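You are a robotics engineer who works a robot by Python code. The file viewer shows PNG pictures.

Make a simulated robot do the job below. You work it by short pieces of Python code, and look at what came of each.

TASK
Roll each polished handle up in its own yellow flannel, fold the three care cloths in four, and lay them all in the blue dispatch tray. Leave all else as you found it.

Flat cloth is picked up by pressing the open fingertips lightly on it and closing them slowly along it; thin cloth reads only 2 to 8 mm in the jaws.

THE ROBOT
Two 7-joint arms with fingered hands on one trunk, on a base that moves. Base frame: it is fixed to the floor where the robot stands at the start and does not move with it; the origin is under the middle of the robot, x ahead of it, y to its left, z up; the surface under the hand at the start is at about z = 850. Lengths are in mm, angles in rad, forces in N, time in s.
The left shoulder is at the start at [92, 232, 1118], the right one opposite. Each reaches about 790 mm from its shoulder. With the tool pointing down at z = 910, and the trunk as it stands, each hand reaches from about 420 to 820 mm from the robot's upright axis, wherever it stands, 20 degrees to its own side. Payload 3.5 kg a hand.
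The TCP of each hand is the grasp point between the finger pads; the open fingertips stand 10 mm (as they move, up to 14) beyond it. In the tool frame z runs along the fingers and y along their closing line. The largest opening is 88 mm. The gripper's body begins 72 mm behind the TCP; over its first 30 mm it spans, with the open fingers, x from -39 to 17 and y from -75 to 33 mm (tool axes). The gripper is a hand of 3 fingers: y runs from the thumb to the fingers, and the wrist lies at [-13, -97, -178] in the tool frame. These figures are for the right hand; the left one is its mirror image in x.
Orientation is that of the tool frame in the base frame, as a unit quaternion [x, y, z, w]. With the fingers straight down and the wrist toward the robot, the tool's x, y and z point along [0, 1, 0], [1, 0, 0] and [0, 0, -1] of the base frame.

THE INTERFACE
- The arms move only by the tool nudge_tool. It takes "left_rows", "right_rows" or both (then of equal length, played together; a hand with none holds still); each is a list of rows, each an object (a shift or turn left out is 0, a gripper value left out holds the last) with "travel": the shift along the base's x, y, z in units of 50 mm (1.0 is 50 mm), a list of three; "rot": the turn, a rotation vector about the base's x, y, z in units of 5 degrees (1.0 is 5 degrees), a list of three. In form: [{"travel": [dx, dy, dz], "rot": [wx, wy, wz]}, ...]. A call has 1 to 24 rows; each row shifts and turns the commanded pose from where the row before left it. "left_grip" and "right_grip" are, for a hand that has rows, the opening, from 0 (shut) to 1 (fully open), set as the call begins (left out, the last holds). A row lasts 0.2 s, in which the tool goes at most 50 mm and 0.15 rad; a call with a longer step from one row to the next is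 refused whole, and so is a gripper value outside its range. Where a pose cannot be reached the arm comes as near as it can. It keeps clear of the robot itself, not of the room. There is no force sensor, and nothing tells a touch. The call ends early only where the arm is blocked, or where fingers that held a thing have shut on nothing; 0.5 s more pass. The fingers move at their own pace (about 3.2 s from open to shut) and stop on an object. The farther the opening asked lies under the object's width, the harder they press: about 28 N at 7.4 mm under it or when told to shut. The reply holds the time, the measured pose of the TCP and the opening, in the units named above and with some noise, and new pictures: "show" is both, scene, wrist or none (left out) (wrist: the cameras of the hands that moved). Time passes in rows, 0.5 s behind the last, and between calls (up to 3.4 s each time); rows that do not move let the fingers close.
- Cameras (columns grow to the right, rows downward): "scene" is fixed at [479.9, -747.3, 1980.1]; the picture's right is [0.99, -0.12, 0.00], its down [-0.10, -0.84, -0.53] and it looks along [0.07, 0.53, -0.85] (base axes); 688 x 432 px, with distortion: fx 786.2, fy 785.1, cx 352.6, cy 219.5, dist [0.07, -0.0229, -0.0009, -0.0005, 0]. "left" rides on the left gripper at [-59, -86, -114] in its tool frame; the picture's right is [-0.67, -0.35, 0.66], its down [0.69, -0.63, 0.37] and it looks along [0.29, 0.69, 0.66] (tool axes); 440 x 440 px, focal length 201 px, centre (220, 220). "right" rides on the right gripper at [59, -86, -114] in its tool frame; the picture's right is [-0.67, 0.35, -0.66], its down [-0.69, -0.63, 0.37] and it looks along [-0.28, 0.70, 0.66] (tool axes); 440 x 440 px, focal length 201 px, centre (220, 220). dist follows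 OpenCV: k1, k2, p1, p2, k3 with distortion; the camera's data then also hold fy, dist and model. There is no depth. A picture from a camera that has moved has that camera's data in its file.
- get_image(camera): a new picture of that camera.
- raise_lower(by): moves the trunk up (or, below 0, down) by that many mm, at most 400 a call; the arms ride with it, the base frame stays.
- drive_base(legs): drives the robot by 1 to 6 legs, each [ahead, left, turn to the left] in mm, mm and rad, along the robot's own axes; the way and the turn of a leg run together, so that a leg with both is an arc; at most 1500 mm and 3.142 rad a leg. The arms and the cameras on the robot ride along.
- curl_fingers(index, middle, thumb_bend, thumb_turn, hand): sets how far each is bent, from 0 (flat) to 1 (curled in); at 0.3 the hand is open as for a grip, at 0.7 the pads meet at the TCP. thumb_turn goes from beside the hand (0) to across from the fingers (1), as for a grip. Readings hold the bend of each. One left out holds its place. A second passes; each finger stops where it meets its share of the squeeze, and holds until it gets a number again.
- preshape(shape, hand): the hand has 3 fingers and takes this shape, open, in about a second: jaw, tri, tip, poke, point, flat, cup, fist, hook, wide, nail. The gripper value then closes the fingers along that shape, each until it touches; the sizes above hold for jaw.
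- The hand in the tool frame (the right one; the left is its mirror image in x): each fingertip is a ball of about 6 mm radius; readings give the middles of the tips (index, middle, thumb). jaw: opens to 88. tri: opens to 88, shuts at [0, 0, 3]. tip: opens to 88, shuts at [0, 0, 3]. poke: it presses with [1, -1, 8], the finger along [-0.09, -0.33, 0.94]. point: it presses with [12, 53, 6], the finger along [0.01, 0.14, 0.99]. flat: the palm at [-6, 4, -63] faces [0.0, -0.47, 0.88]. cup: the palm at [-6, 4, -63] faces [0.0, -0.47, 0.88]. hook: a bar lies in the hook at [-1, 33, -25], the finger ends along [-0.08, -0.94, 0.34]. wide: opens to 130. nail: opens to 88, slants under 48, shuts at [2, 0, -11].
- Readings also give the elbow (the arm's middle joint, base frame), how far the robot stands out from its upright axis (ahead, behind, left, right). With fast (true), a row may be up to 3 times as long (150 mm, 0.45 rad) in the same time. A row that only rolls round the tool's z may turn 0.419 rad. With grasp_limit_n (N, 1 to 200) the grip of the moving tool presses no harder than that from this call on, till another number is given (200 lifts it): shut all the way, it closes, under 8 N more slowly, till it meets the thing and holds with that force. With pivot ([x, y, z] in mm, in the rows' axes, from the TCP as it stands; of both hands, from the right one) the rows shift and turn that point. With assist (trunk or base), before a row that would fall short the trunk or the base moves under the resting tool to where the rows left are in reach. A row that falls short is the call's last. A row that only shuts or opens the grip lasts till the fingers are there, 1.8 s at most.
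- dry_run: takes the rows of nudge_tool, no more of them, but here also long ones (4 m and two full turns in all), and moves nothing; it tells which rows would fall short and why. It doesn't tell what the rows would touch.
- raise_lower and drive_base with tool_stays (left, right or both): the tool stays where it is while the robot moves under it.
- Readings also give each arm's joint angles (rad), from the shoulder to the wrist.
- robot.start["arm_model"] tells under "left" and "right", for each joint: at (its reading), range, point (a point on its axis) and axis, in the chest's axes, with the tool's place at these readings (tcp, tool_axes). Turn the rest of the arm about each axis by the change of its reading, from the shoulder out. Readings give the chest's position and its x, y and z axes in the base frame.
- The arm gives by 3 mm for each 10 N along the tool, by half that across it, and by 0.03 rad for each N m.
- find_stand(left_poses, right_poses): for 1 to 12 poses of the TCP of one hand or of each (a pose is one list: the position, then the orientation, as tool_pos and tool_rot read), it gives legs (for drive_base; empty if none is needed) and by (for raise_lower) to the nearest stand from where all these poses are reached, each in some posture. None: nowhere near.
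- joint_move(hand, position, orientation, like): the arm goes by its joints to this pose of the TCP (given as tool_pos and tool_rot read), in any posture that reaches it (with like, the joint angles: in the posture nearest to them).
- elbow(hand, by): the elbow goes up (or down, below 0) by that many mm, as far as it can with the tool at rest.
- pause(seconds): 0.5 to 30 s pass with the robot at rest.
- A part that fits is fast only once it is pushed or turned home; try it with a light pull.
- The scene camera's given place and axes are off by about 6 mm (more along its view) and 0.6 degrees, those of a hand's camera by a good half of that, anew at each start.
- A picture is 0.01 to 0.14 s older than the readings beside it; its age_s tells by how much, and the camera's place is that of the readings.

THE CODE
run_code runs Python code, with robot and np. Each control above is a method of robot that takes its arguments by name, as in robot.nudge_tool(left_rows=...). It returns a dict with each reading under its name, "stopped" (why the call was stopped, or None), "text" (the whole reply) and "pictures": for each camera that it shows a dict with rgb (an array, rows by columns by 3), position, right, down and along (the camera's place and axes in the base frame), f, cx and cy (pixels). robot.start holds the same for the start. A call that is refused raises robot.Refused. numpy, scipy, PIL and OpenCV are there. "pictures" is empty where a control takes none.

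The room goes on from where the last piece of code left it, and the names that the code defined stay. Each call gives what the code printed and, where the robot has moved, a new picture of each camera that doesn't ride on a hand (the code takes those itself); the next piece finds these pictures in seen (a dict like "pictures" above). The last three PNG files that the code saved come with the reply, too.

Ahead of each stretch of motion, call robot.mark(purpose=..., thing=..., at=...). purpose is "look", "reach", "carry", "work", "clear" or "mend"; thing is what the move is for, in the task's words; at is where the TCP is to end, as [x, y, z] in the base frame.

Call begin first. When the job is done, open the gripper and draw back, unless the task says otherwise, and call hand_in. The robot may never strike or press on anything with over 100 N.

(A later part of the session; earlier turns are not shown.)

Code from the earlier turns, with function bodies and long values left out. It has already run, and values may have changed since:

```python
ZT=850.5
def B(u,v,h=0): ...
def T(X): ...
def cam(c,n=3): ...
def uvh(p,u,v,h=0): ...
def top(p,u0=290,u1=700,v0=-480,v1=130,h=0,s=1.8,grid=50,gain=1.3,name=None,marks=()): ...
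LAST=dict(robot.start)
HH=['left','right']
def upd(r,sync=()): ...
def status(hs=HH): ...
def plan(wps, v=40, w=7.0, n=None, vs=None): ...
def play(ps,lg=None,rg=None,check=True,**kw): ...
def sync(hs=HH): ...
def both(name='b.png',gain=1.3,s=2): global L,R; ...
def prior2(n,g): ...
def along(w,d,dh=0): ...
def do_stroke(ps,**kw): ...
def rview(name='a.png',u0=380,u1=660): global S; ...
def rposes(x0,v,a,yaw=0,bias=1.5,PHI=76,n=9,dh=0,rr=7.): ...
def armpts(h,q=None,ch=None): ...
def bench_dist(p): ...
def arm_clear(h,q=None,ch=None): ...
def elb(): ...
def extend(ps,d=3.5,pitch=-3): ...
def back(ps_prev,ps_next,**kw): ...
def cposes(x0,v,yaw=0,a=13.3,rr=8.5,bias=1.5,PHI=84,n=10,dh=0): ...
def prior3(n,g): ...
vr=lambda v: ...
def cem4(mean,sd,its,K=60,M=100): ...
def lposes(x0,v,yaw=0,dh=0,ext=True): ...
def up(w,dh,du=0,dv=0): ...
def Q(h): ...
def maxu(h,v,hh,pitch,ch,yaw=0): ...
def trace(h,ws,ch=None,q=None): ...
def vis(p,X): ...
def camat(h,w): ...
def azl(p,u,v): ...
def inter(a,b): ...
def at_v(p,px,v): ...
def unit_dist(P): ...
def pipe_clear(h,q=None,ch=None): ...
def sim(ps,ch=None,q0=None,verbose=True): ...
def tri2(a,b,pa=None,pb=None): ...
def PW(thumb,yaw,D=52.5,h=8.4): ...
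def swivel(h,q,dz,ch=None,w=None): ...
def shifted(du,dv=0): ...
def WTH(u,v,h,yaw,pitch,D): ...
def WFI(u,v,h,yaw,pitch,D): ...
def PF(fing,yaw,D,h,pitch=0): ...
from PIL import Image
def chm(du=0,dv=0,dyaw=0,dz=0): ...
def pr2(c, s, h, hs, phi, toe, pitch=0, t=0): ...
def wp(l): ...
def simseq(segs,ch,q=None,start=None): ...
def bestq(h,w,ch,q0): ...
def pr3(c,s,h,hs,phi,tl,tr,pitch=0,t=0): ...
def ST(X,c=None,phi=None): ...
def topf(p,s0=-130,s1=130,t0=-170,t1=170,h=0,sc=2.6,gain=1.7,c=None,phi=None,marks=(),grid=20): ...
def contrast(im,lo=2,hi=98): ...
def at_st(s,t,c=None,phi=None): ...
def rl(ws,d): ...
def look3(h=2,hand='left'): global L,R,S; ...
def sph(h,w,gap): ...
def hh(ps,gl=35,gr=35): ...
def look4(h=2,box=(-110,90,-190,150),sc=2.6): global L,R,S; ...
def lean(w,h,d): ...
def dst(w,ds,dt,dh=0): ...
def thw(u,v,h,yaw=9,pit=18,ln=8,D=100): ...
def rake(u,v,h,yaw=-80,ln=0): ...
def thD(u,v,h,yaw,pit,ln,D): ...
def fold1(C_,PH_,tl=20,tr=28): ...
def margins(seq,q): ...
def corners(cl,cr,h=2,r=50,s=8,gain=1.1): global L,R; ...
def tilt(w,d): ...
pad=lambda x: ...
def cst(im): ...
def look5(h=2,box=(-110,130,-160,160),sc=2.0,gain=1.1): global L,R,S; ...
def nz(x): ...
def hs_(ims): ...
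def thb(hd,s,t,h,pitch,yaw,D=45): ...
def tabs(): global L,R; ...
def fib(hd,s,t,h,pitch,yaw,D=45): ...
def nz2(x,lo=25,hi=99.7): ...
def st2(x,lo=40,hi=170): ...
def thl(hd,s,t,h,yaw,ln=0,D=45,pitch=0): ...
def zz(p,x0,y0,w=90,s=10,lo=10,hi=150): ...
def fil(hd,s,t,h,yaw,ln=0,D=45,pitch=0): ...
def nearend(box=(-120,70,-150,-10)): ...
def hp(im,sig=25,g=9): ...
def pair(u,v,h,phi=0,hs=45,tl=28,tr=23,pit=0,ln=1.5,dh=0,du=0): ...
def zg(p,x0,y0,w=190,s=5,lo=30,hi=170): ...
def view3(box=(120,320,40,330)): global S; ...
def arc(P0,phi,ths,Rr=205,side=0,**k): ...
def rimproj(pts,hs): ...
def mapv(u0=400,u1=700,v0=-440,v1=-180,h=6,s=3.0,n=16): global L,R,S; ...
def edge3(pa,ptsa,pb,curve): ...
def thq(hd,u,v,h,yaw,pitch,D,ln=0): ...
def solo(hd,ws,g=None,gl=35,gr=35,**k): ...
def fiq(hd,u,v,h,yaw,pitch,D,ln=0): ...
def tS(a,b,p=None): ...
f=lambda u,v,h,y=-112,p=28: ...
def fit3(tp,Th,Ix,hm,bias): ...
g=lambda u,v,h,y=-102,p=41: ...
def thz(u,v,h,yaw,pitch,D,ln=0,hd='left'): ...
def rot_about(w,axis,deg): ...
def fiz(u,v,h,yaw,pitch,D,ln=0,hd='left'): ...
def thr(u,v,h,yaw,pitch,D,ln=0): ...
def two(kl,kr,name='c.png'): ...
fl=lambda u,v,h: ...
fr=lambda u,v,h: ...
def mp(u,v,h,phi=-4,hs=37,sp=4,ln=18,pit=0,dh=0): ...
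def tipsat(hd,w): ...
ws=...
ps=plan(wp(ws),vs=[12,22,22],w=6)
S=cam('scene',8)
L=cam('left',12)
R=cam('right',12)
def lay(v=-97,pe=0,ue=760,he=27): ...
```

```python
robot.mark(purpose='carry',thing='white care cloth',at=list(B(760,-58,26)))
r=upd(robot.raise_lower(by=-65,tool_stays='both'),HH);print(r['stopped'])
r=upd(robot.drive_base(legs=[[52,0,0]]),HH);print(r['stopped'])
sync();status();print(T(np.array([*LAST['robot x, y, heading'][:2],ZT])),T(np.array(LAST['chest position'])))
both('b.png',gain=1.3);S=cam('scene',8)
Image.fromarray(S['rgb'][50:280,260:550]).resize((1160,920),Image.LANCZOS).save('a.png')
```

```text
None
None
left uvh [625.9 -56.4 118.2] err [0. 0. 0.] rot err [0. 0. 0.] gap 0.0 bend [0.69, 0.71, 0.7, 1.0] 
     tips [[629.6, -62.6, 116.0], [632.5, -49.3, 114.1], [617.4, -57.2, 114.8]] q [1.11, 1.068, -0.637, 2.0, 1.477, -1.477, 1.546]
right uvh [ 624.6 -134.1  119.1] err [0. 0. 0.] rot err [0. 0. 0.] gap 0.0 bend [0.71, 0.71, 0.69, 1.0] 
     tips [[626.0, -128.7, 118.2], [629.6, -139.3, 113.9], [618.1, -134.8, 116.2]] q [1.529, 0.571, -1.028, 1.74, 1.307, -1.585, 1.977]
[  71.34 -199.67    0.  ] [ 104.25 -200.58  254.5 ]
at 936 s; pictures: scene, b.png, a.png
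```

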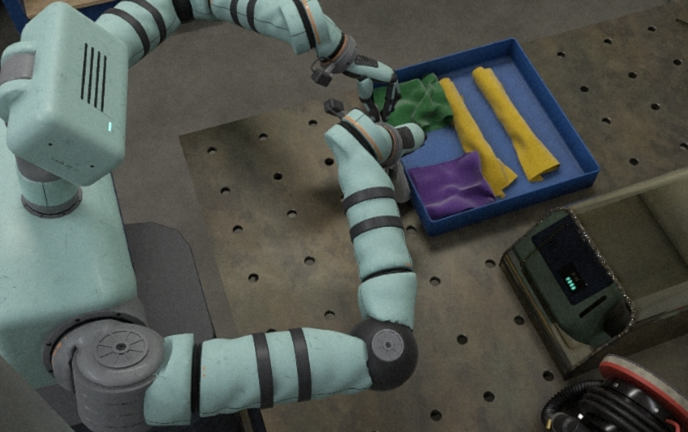

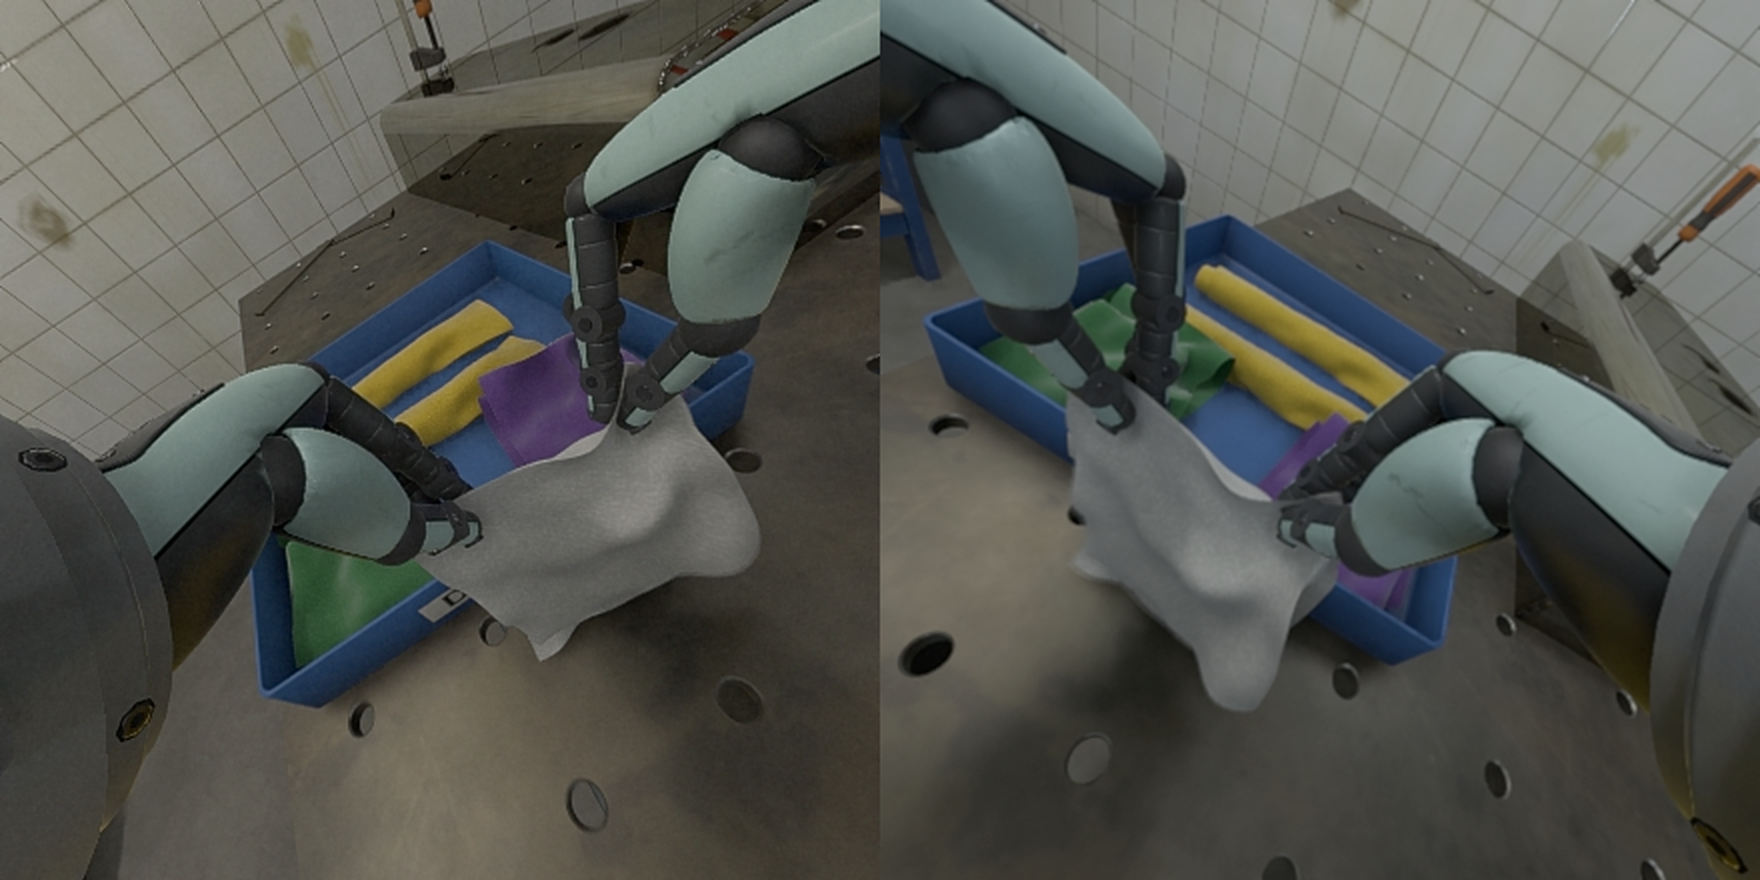

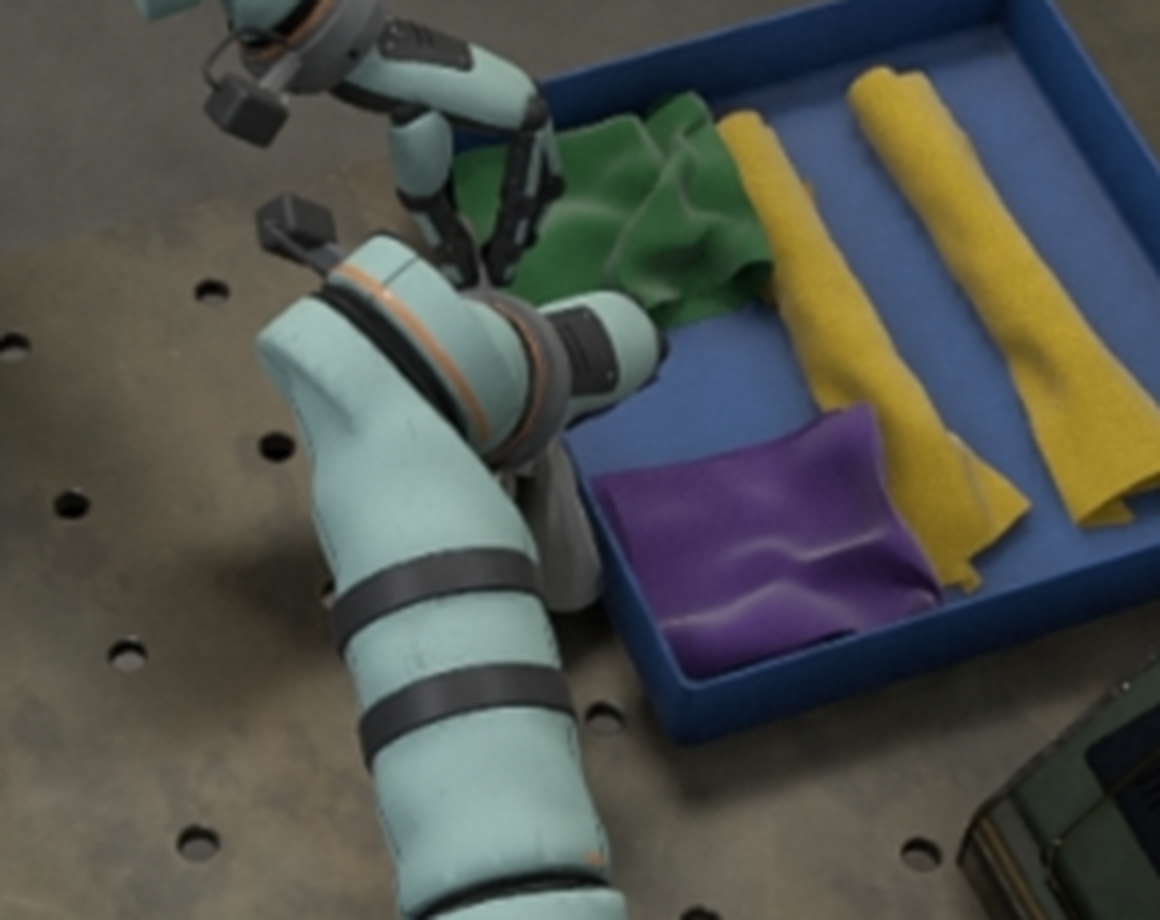

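```python
def mq(u,v,h,phi=0,hs=39,sp=3.5,ln=20.5,pit=0,dh=0):
    a,b=mp(u,v,h,phi,hs,sp,ln,pit,dh);return a,up(b,2.4,-2.2,-0.4)
v0=-95.5
ws=[mq(655,v0,102,pit=0),mq(688,v0,76,pit=-3),mq(722,v0,46,pit=-7,dh=-2)]
ps=plan(wp(ws),vs=[13,13,12],w=5);print(hh(ps,0,0));q=sim(ps)
robot.mark(purpose='carry',thing='white care cloth',at=list(B(760,-57,26)))
try: play(ps)
except RuntimeError as e: print(e)
status()
both('b.png',gain=1.3);S=cam('scene',8)
Image.fromarray(S['rgb'][50:280,290:580]).resize((1160,920),Image.LANCZOS).save('a.png')
```

```text
(np.float64(14.8), 4, 0, 0)
left 11 err 0 margin 0.56 bench 179 pipe 834 dq 0.07 q [ 1.21  0.79 -0.72  1.37  1.51 -1.37  1.15] elbow [413. 179. 168.]
right 11 err 0 margin 0.76 bench 200 pipe 325 dq 0.08 q [ 1.51  0.35 -1.    1.05  1.37 -1.29  1.42] elbow [ 459. -428.  200.]
left uvh [721.3 -56.8  45.3] err [-0.7 -0.3  0.3] rot err [-0.1 -0.2 -0.1] gap 0.0 bend [0.69, 0.71, 0.7, 1.0] 
     tips [[724.7, -63.1, 42.6], [727.3, -49.8, 40.3], [712.5, -57.7, 43.2]] q [1.199, 0.799, -0.716, 1.396, 1.511, -1.379, 1.162]
right uvh [ 720.9 -134.    47.7] err [-1.1  0.5  0.7] rot err [-0.  -0.3 -0. ] gap 0.0 bend [0.71, 0.71, 0.69, 1.0] 
     tips [[721.4, -127.3, 46.7], [725.1, -139.2, 41.9], [714.9, -133.3, 46.6]] q [1.513, 0.363, -0.998, 1.086, 1.36, -1.3, 1.449]
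at 938 s; pictures: scene, b.png, a.png
```

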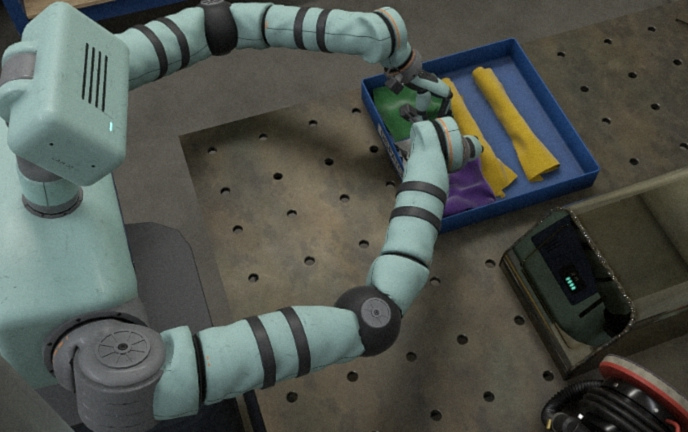

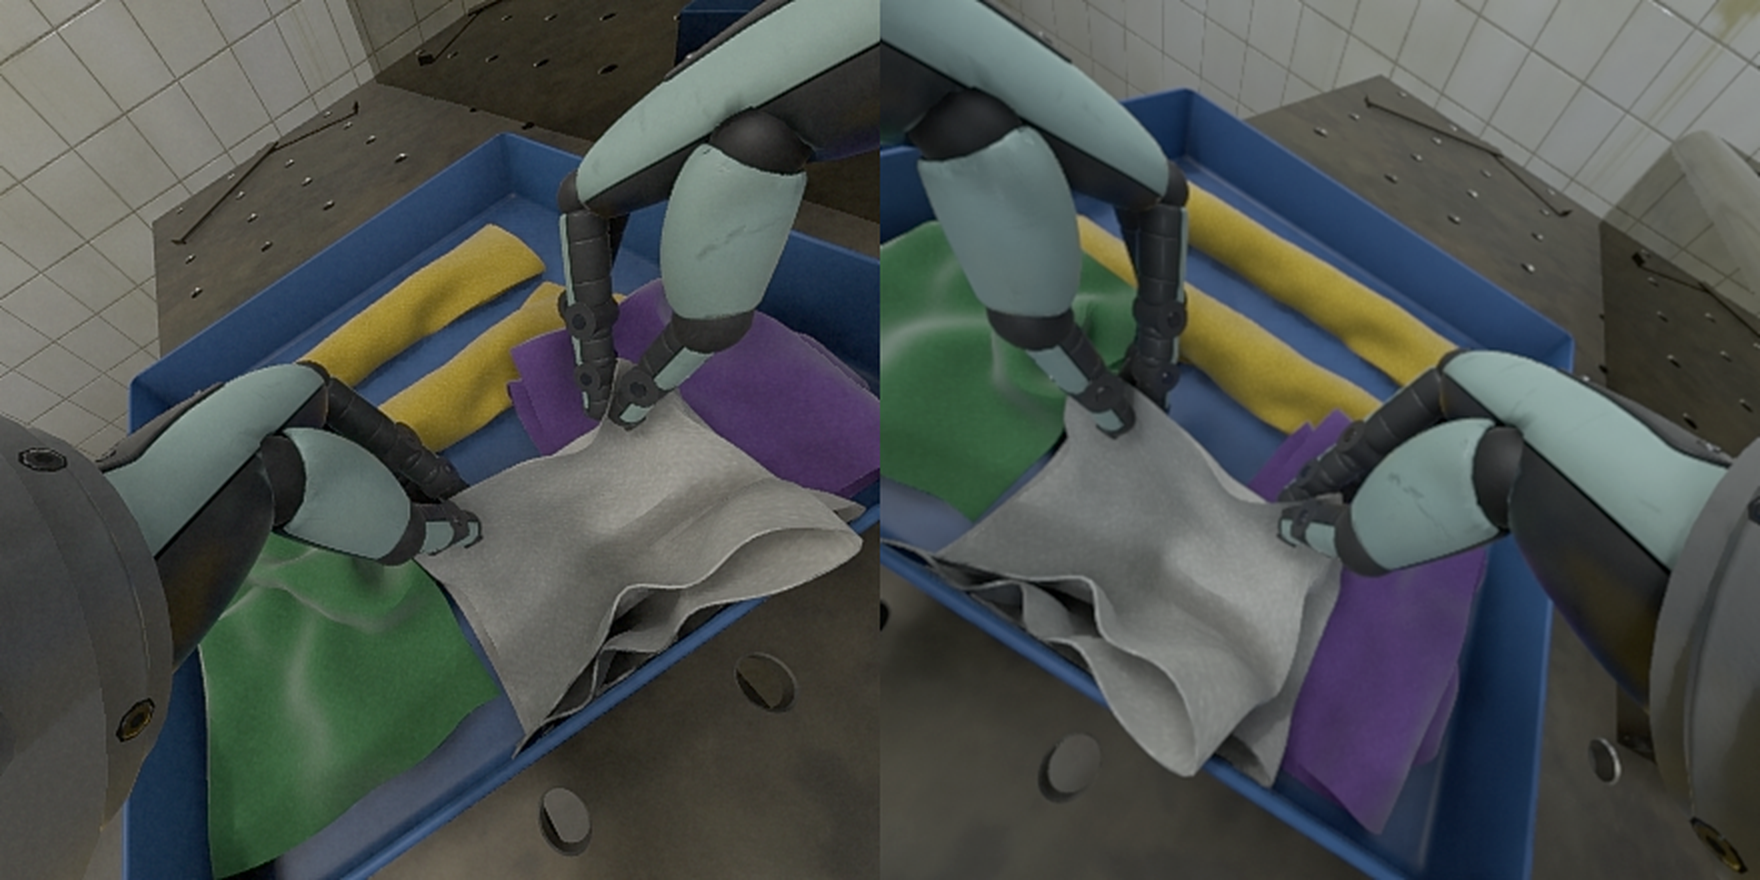

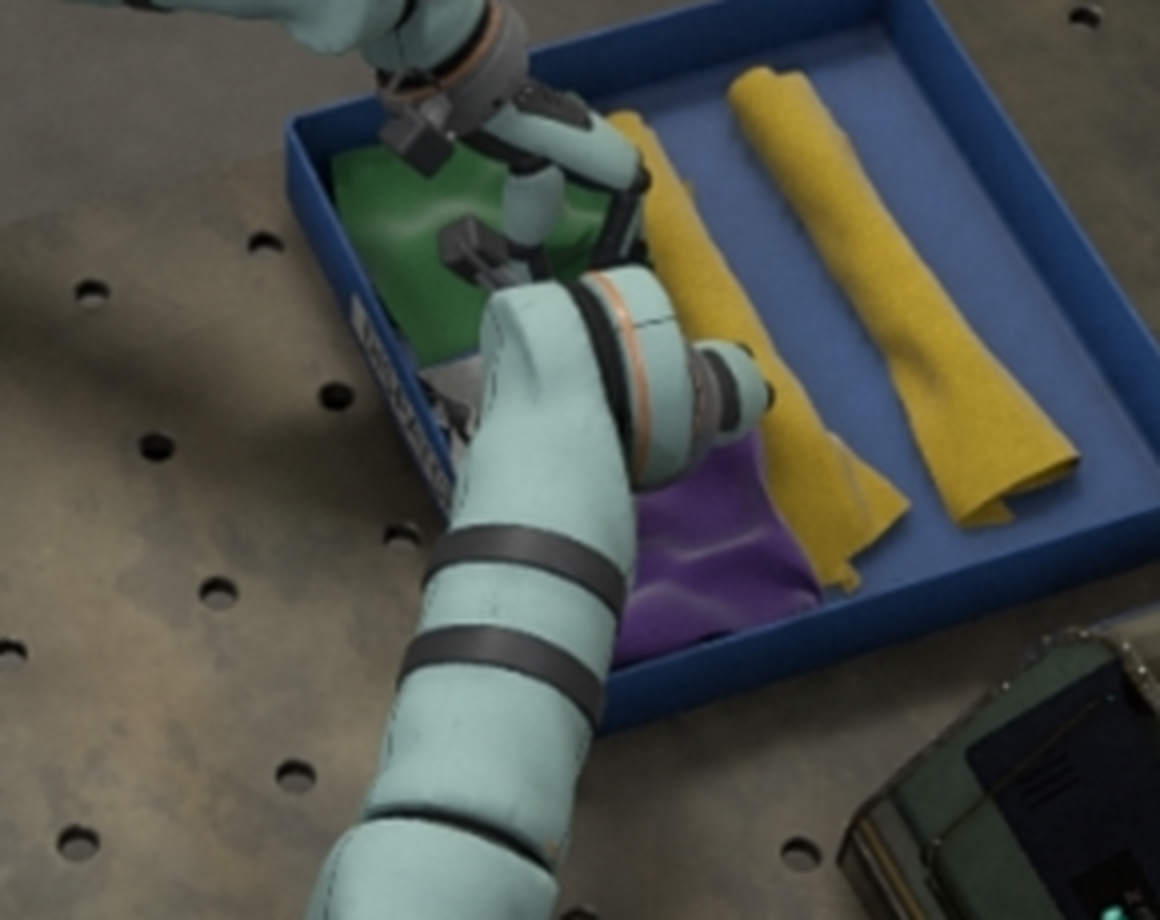

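```python
ws=[mq(745,v0,37,pit=-9,dh=-3),mq(762,v0,32,pit=-9,dh=-4)]
ps=plan(wp(ws),vs=[9,7],w=5);print(hh(ps,0,0));q=sim(ps)
try: play(ps)
except RuntimeError as e: print(e)
status()
both('b.png',gain=1.3);S=cam('scene',8)
Image.fromarray(S['rgb'][50:280,290:580]).resize((1160,920),Image.LANCZOS).save('a.png')
```

```text
(np.float64(14.9), 1, 0, 0)
left 7 err 0 margin 1.01 bench 174 pipe 871 dq 0.06 q [ 1.29  0.66 -0.72  1.05  1.54 -1.34  0.96] elbow [434. 137. 173.]
right 7 err 0 margin 0.54 bench 200 pipe 361 dq 0.09 q [ 1.6   0.18 -0.93  0.57  1.44 -1.17  1.08] elbow [ 454. -369.  214.]
left uvh [761.1 -57.1  30.6] err [-0.9 -0.6  0.6] rot err [-0.2 -0.2 -0.3] gap 0.0 bend [0.69, 0.71, 0.7, 1.0] 
     tips [[764.2, -63.4, 27.8], [766.2, -49.9, 24.5], [752.1, -58.0, 28.8]] q [1.285, 0.672, -0.714, 1.079, 1.539, -1.346, 0.969]
right uvh [ 762.2 -133.9   33.8] err [ 0.2  0.6 -0.2] rot err [ 0.1 -0.1 -0. ] gap 0.0 bend [0.71, 0.71, 0.69, 1.0] 
     tips [[762.6, -127.2, 32.8], [766.1, -139.1, 27.8], [756.1, -133.3, 33.0]] q [1.595, 0.188, -0.935, 0.611, 1.436, -1.185, 1.11]
at 940 s; pictures: scene, b.png, a.png
```

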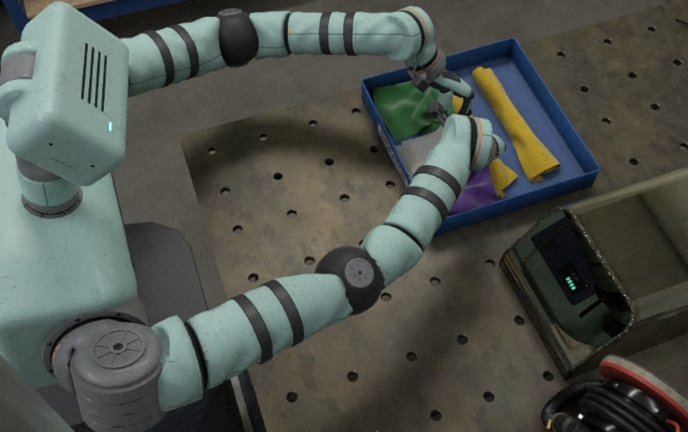

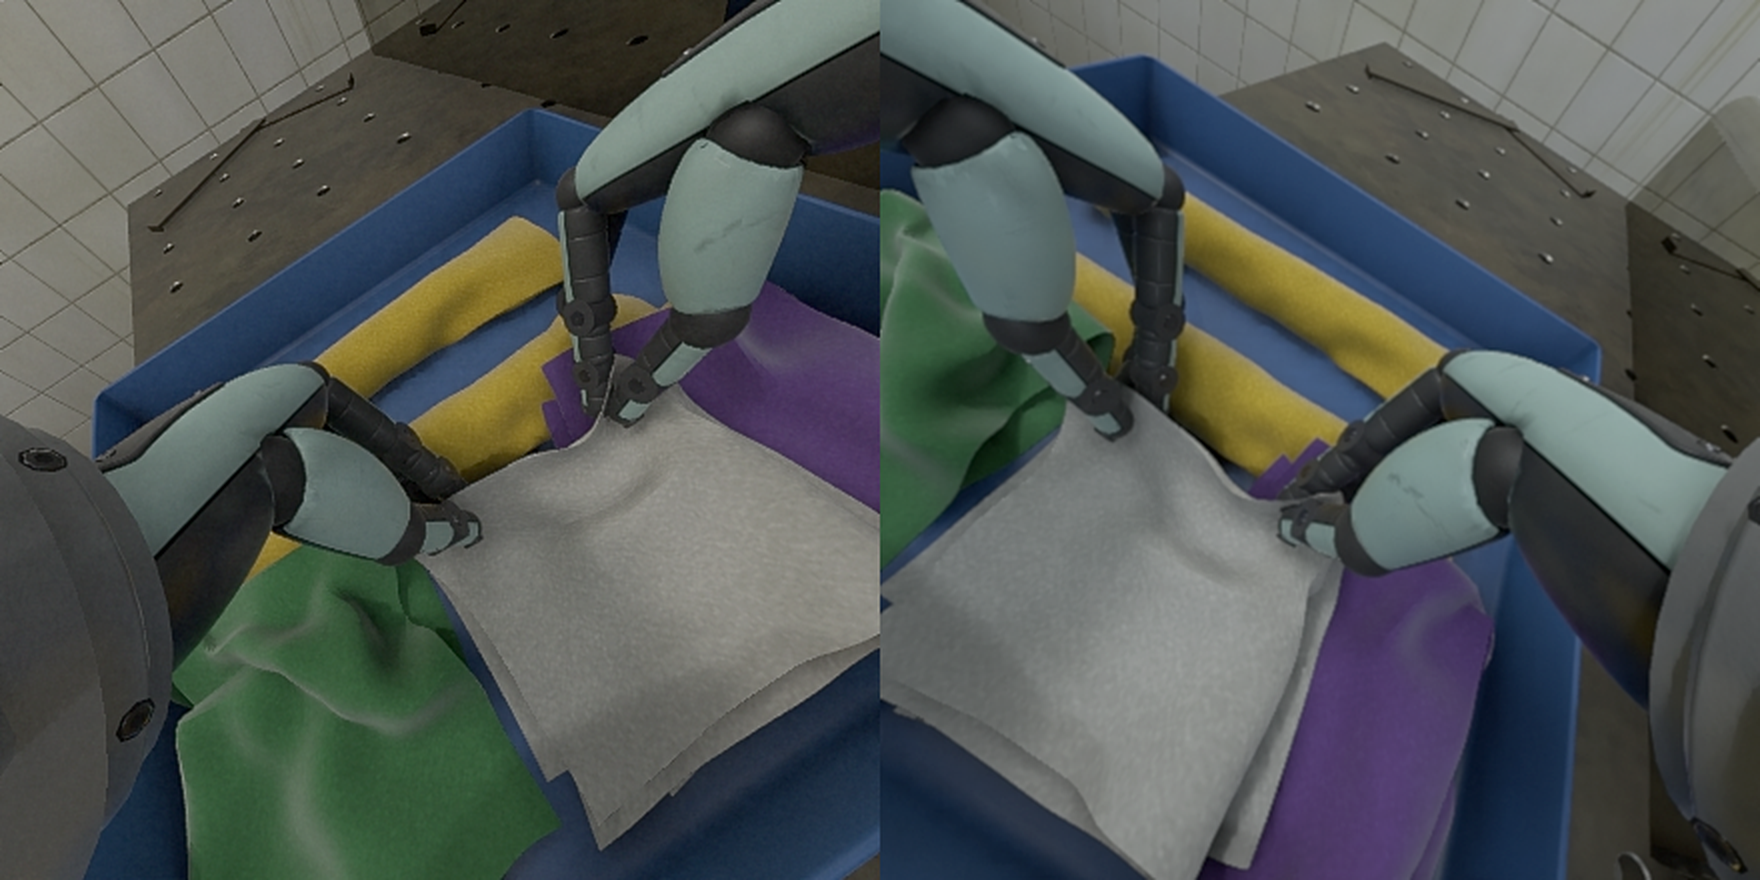

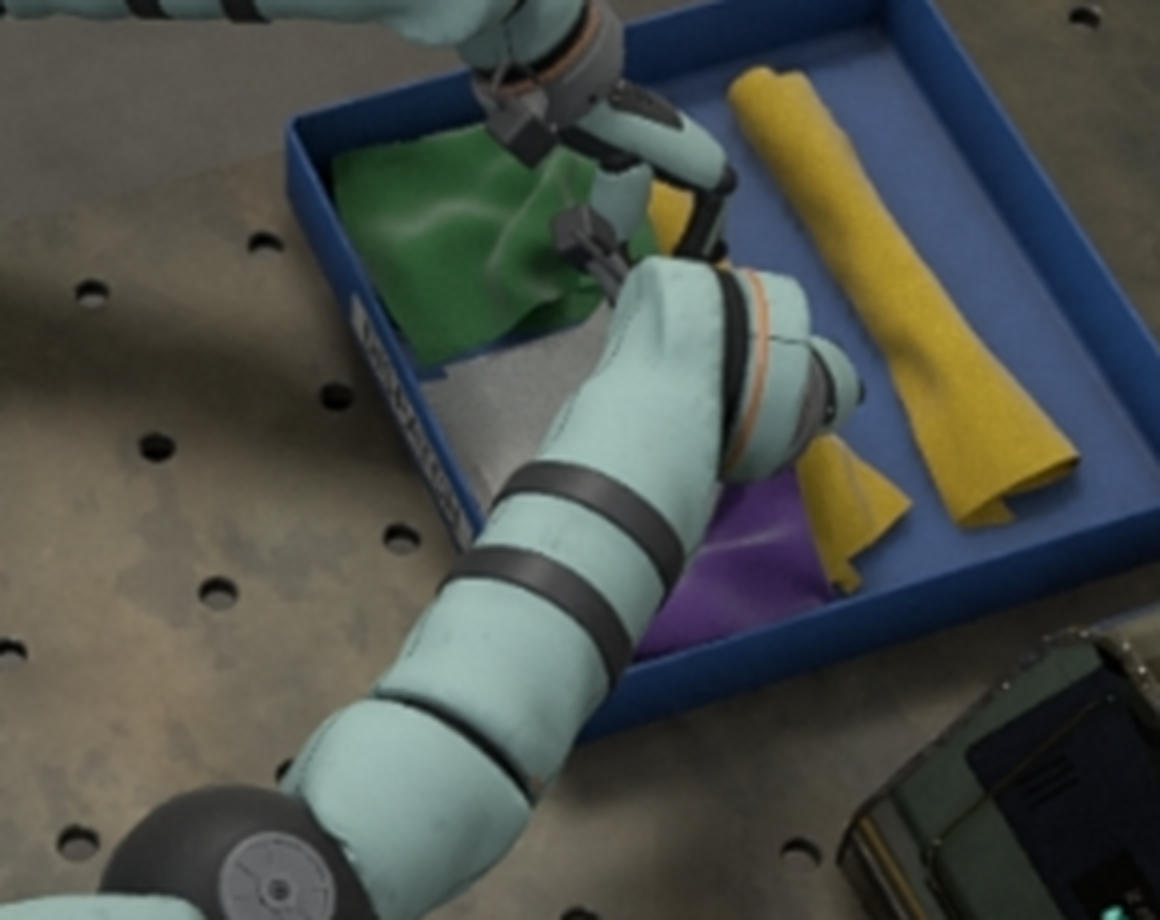

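```python
ws=[mq(767,v0,42,pit=-3,dh=-4),mq(776,v0,58,pit=4,dh=-3,hs=40),mq(772,v0,98,pit=6,dh=0,hs=46,sp=7,ln=18)]
ps=plan(wp(ws),vs=[4,6,14],w=5);print(hh(ps,44,44));q=sim(ps)
for a,b in zip(ps['left'],ps['right']): print(T(a[0]).round(),T(b[0]).round())
robot.mark(purpose='clear',thing='white care cloth',at=list(ws[-1][0][0]))
try: play(ps,44,44)
except RuntimeError as e: print(e)
status()
both('b.png',gain=1.3);S=cam('scene',8)
Image.fromarray(S['rgb'][30:260,320:610]).resize((1160,920),Image.LANCZOS).save('a.png')
```

```text
(np.float64(15.0), 2, 0, 0)
left 10 err 0 margin 1.03 bench 170 pipe 874 dq 0.04 q [ 1.28  0.77 -0.68  1.27  1.39 -1.24  0.94] elbow [424. 167. 186.]
right 10 err 0 margin 0.57 bench 202 pipe 362 dq 0.06 q [ 1.6   0.35 -0.99  0.95  1.24 -1.13  1.23] elbow [ 462. -419.  226.]
[763. -56.  32.] [ 763. -134.   36.]
[765. -57.  35.] [ 765. -134.   39.]
[766. -57.  39.] [ 766. -134.   43.]
[769. -56.  43.] [ 769. -135.   47.]
[773. -56.  47.] [ 773. -135.   51.]
[776. -56.  53.] [ 776. -135.   57.]
[776. -55.  62.] [ 776. -136.   64.]
[774. -53.  76.] [ 774. -138.   77.]
[773. -51.  90.] [ 773. -140.   91.]
[772. -49.  98.] [ 772. -141.   98.]
left uvh [771.2 -50.8  98.7] err [-0.8 -1.3  0.7] rot err [ 0.   0.1 -0.2] gap 44.6 bend [0.5, 0.5, 0.51, 1.0] 
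     tips [[798.6, -60.5, 100.8], [800.4, -47.2, 95.6], [742.7, -47.3, 92.4]] q [1.278, 0.777, -0.675, 1.3, 1.398, -1.25, 0.951]
right uvh [ 771.4 -141.5   97.6] err [-0.6 -0.  -0.4] rot err [ 0.1 -0.2 -0. ] gap 44.0 bend [0.5, 0.5, 0.5, 1.0] 
     tips [[798.3, -132.3, 98.8], [800.4, -146.1, 95.2], [742.6, -143.6, 91.8]] q [1.6, 0.37, -1.018, 0.986, 1.244, -1.134, 1.265]
at 943 s; pictures: scene, b.png, a.png
```

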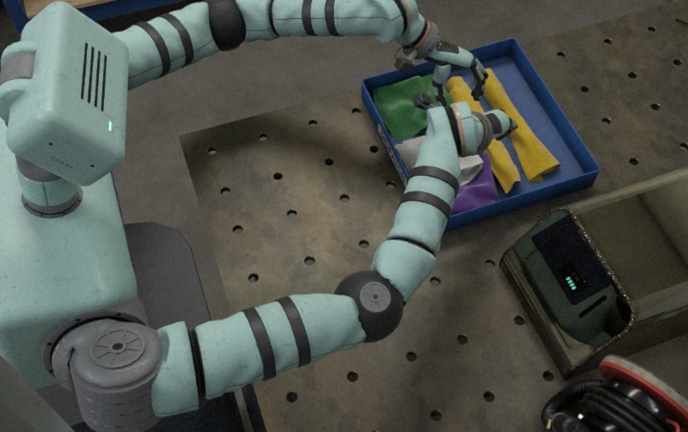

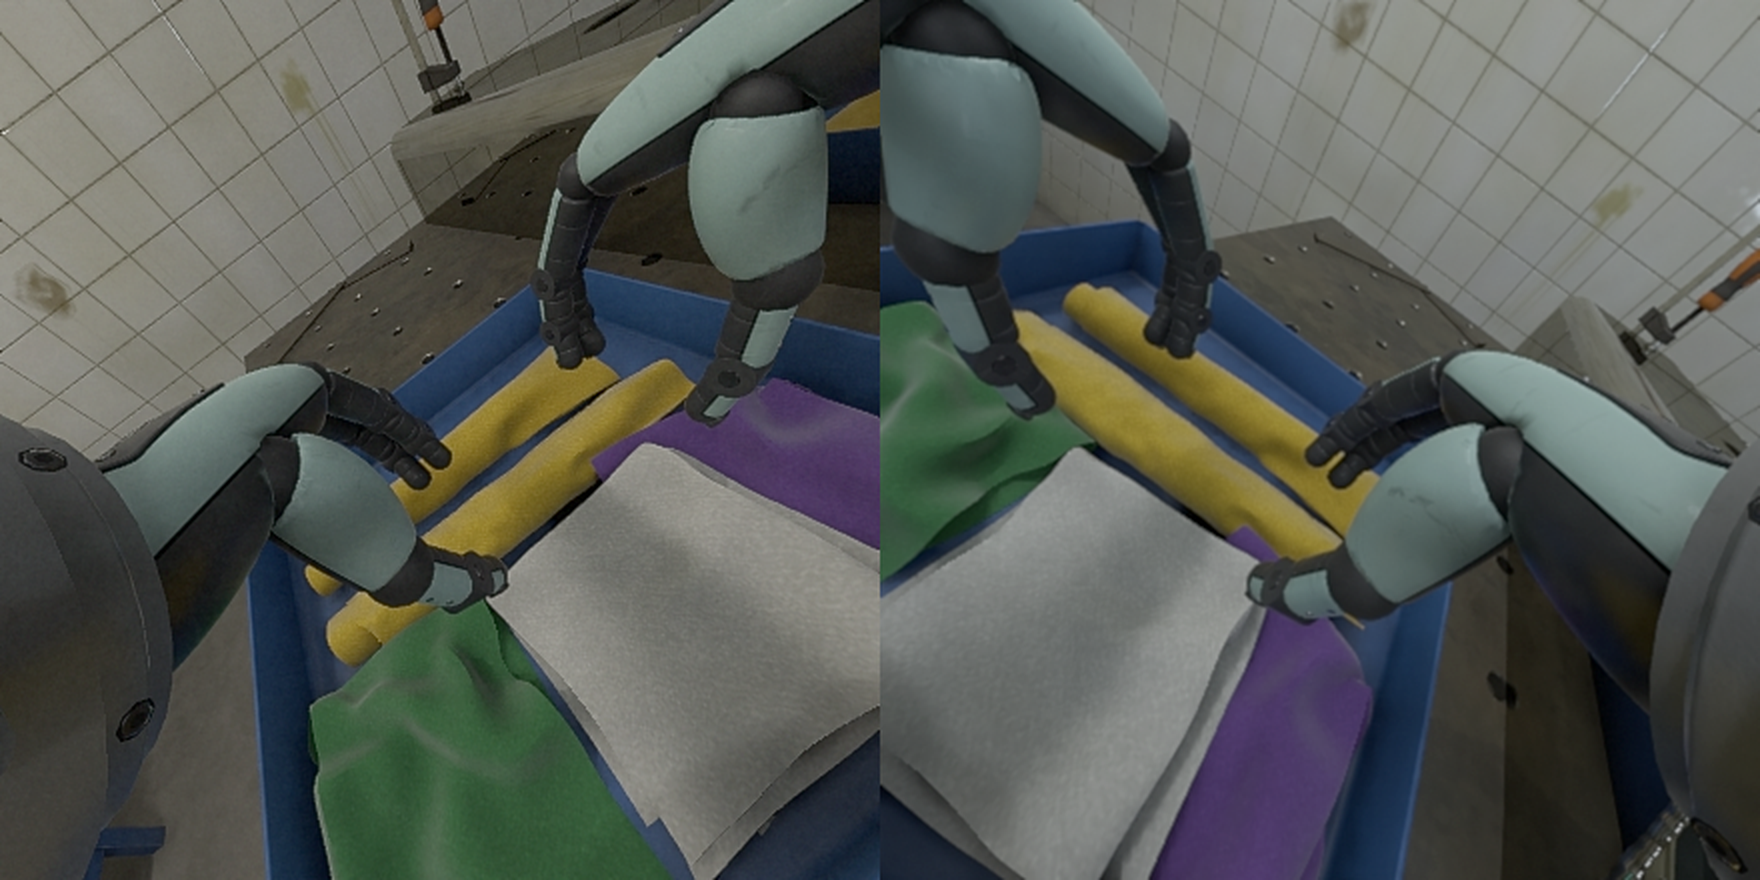

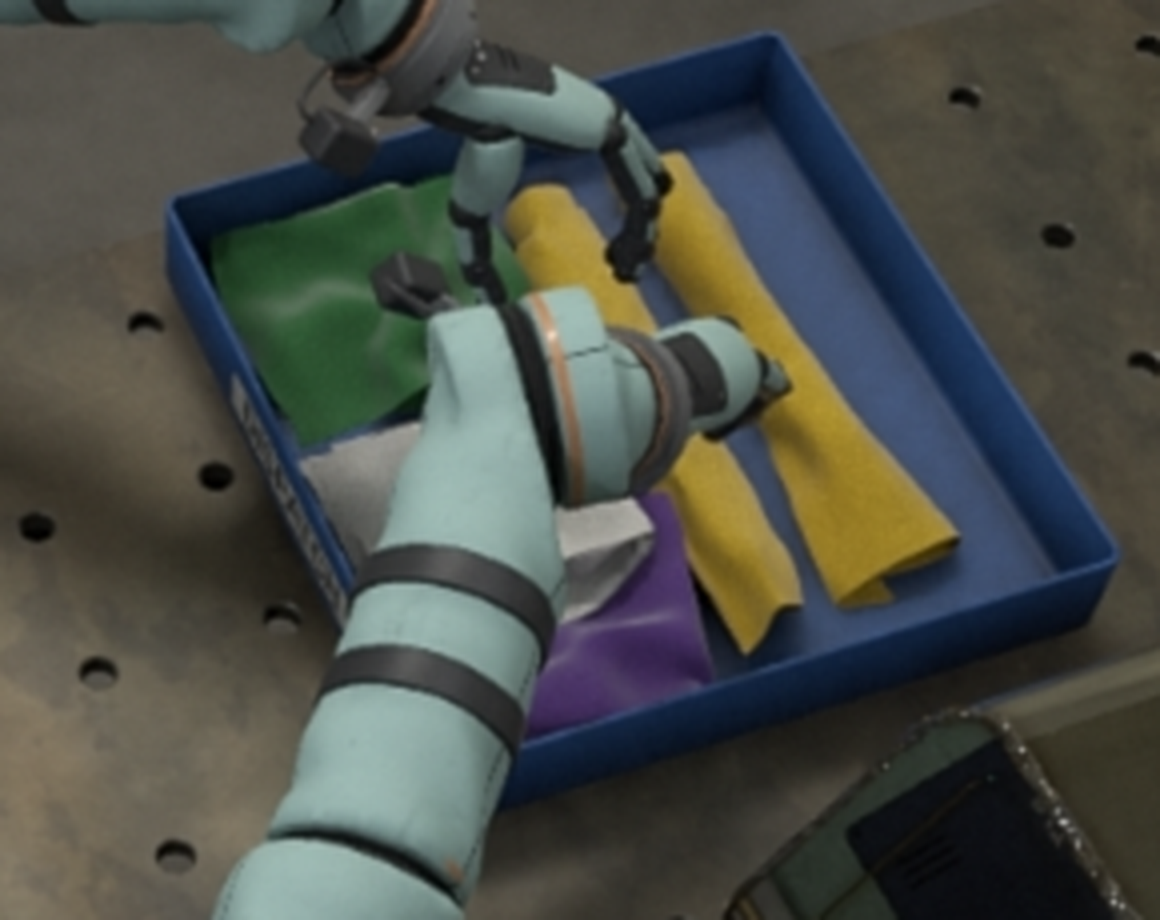

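```python
L=cam('left',16);R=cam('right',16);S=cam('scene',12)
k=dict(u0=640,u1=960,v0=-245,v1=105,h=15,s=2.6,grid=20,gain=1.2)
Image.fromarray(hs_([top(L,**k),top(R,**k)])).save('c.png')
Image.fromarray(top(S,**k)).save('a.png')
Image.fromarray(hs_([zg(L,140,150,240,4,10,200),zg(R,40,110,240,4,10,200)])).save('b.png')
```

```text
at 943 s; pictures: c.png, a.png, b.png
```

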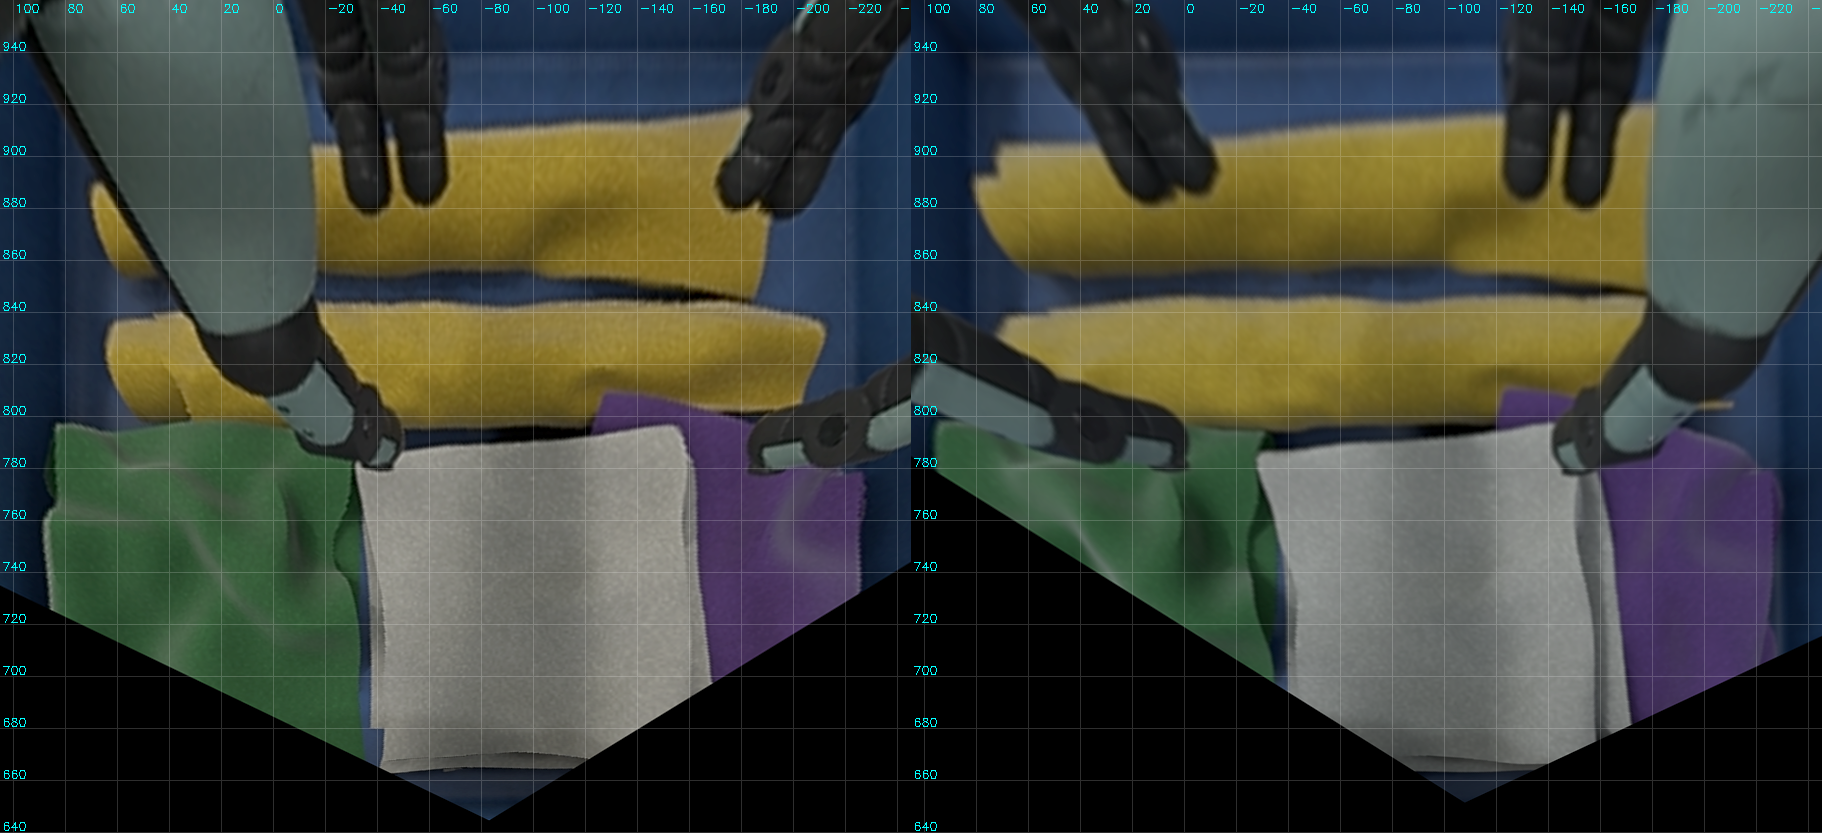

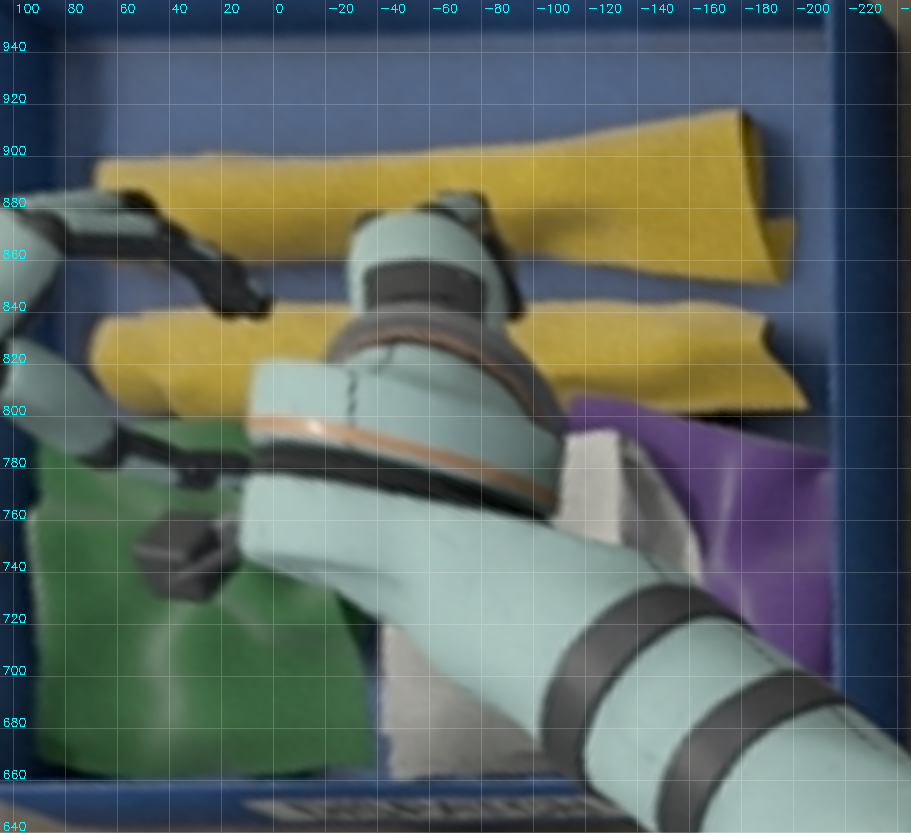

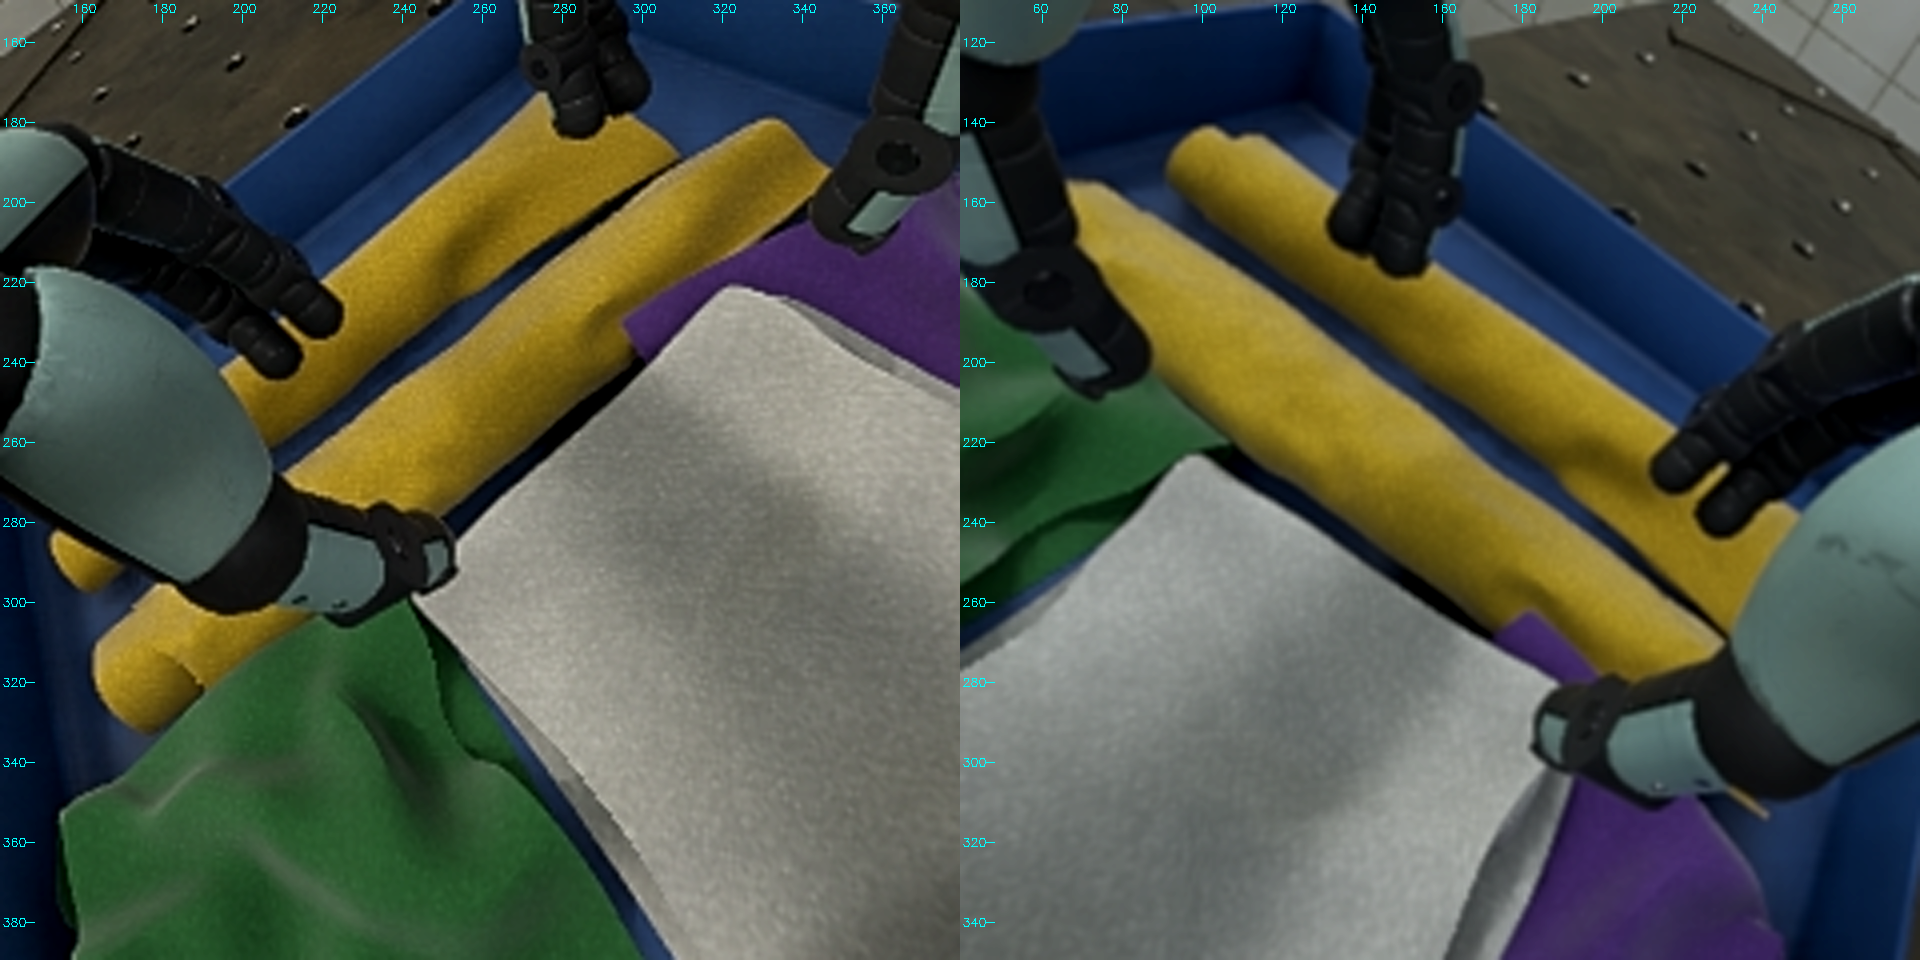

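```python
Image.fromarray(hs_([zg(L,140,270,170,5,10,150),zg(R,0,130,170,5,10,150)])).save('b.png')
print('white far-right',tri2((322,221),(190,283)))
print('white far-left',tri2((243,298),(99,223)))
print('purple far-left',tri2((295,230),(182,263)))
print('white near-left top',tS((349,436),(320+305/4,30+462/4)))
print('green top right edge',edge3(L,[(245,305),(247,320),(250,332),(256,339),(266,342),(273,348)],R,[(107,221),(97,224),(88,233),(75,236),(62,238),(52,246),(42,255),(25,268),(5,280)]))
Image.fromarray(zg(S,365,55,100,9,10,170)).save('a.png')
```

```text
white far-right (array([ 779.2, -142.6,   41.4]), 0.1)
white far-left (array([779.4, -33.6,  23.2]), 1.5)
purple far-left (array([ 802.3, -124.2,   24.8]), 0.3)
white near-left top (array([665.8, -42.6,   8.1]), array([0.5, 0.5]))
green top right edge [([775.0, -30.0, 14.0], 0.1), ([767.0, -22.0, 3.0], 0.0), ([753.0, -20.0, 10.0], 0.1), ([744.0, -22.0, 10.0], 0.0), ([733.0, -30.0, 23.0], 0.0), ([726.0, -33.0, 25.0], 0.0)]
at 943 s; pictures: b.png, a.png
```

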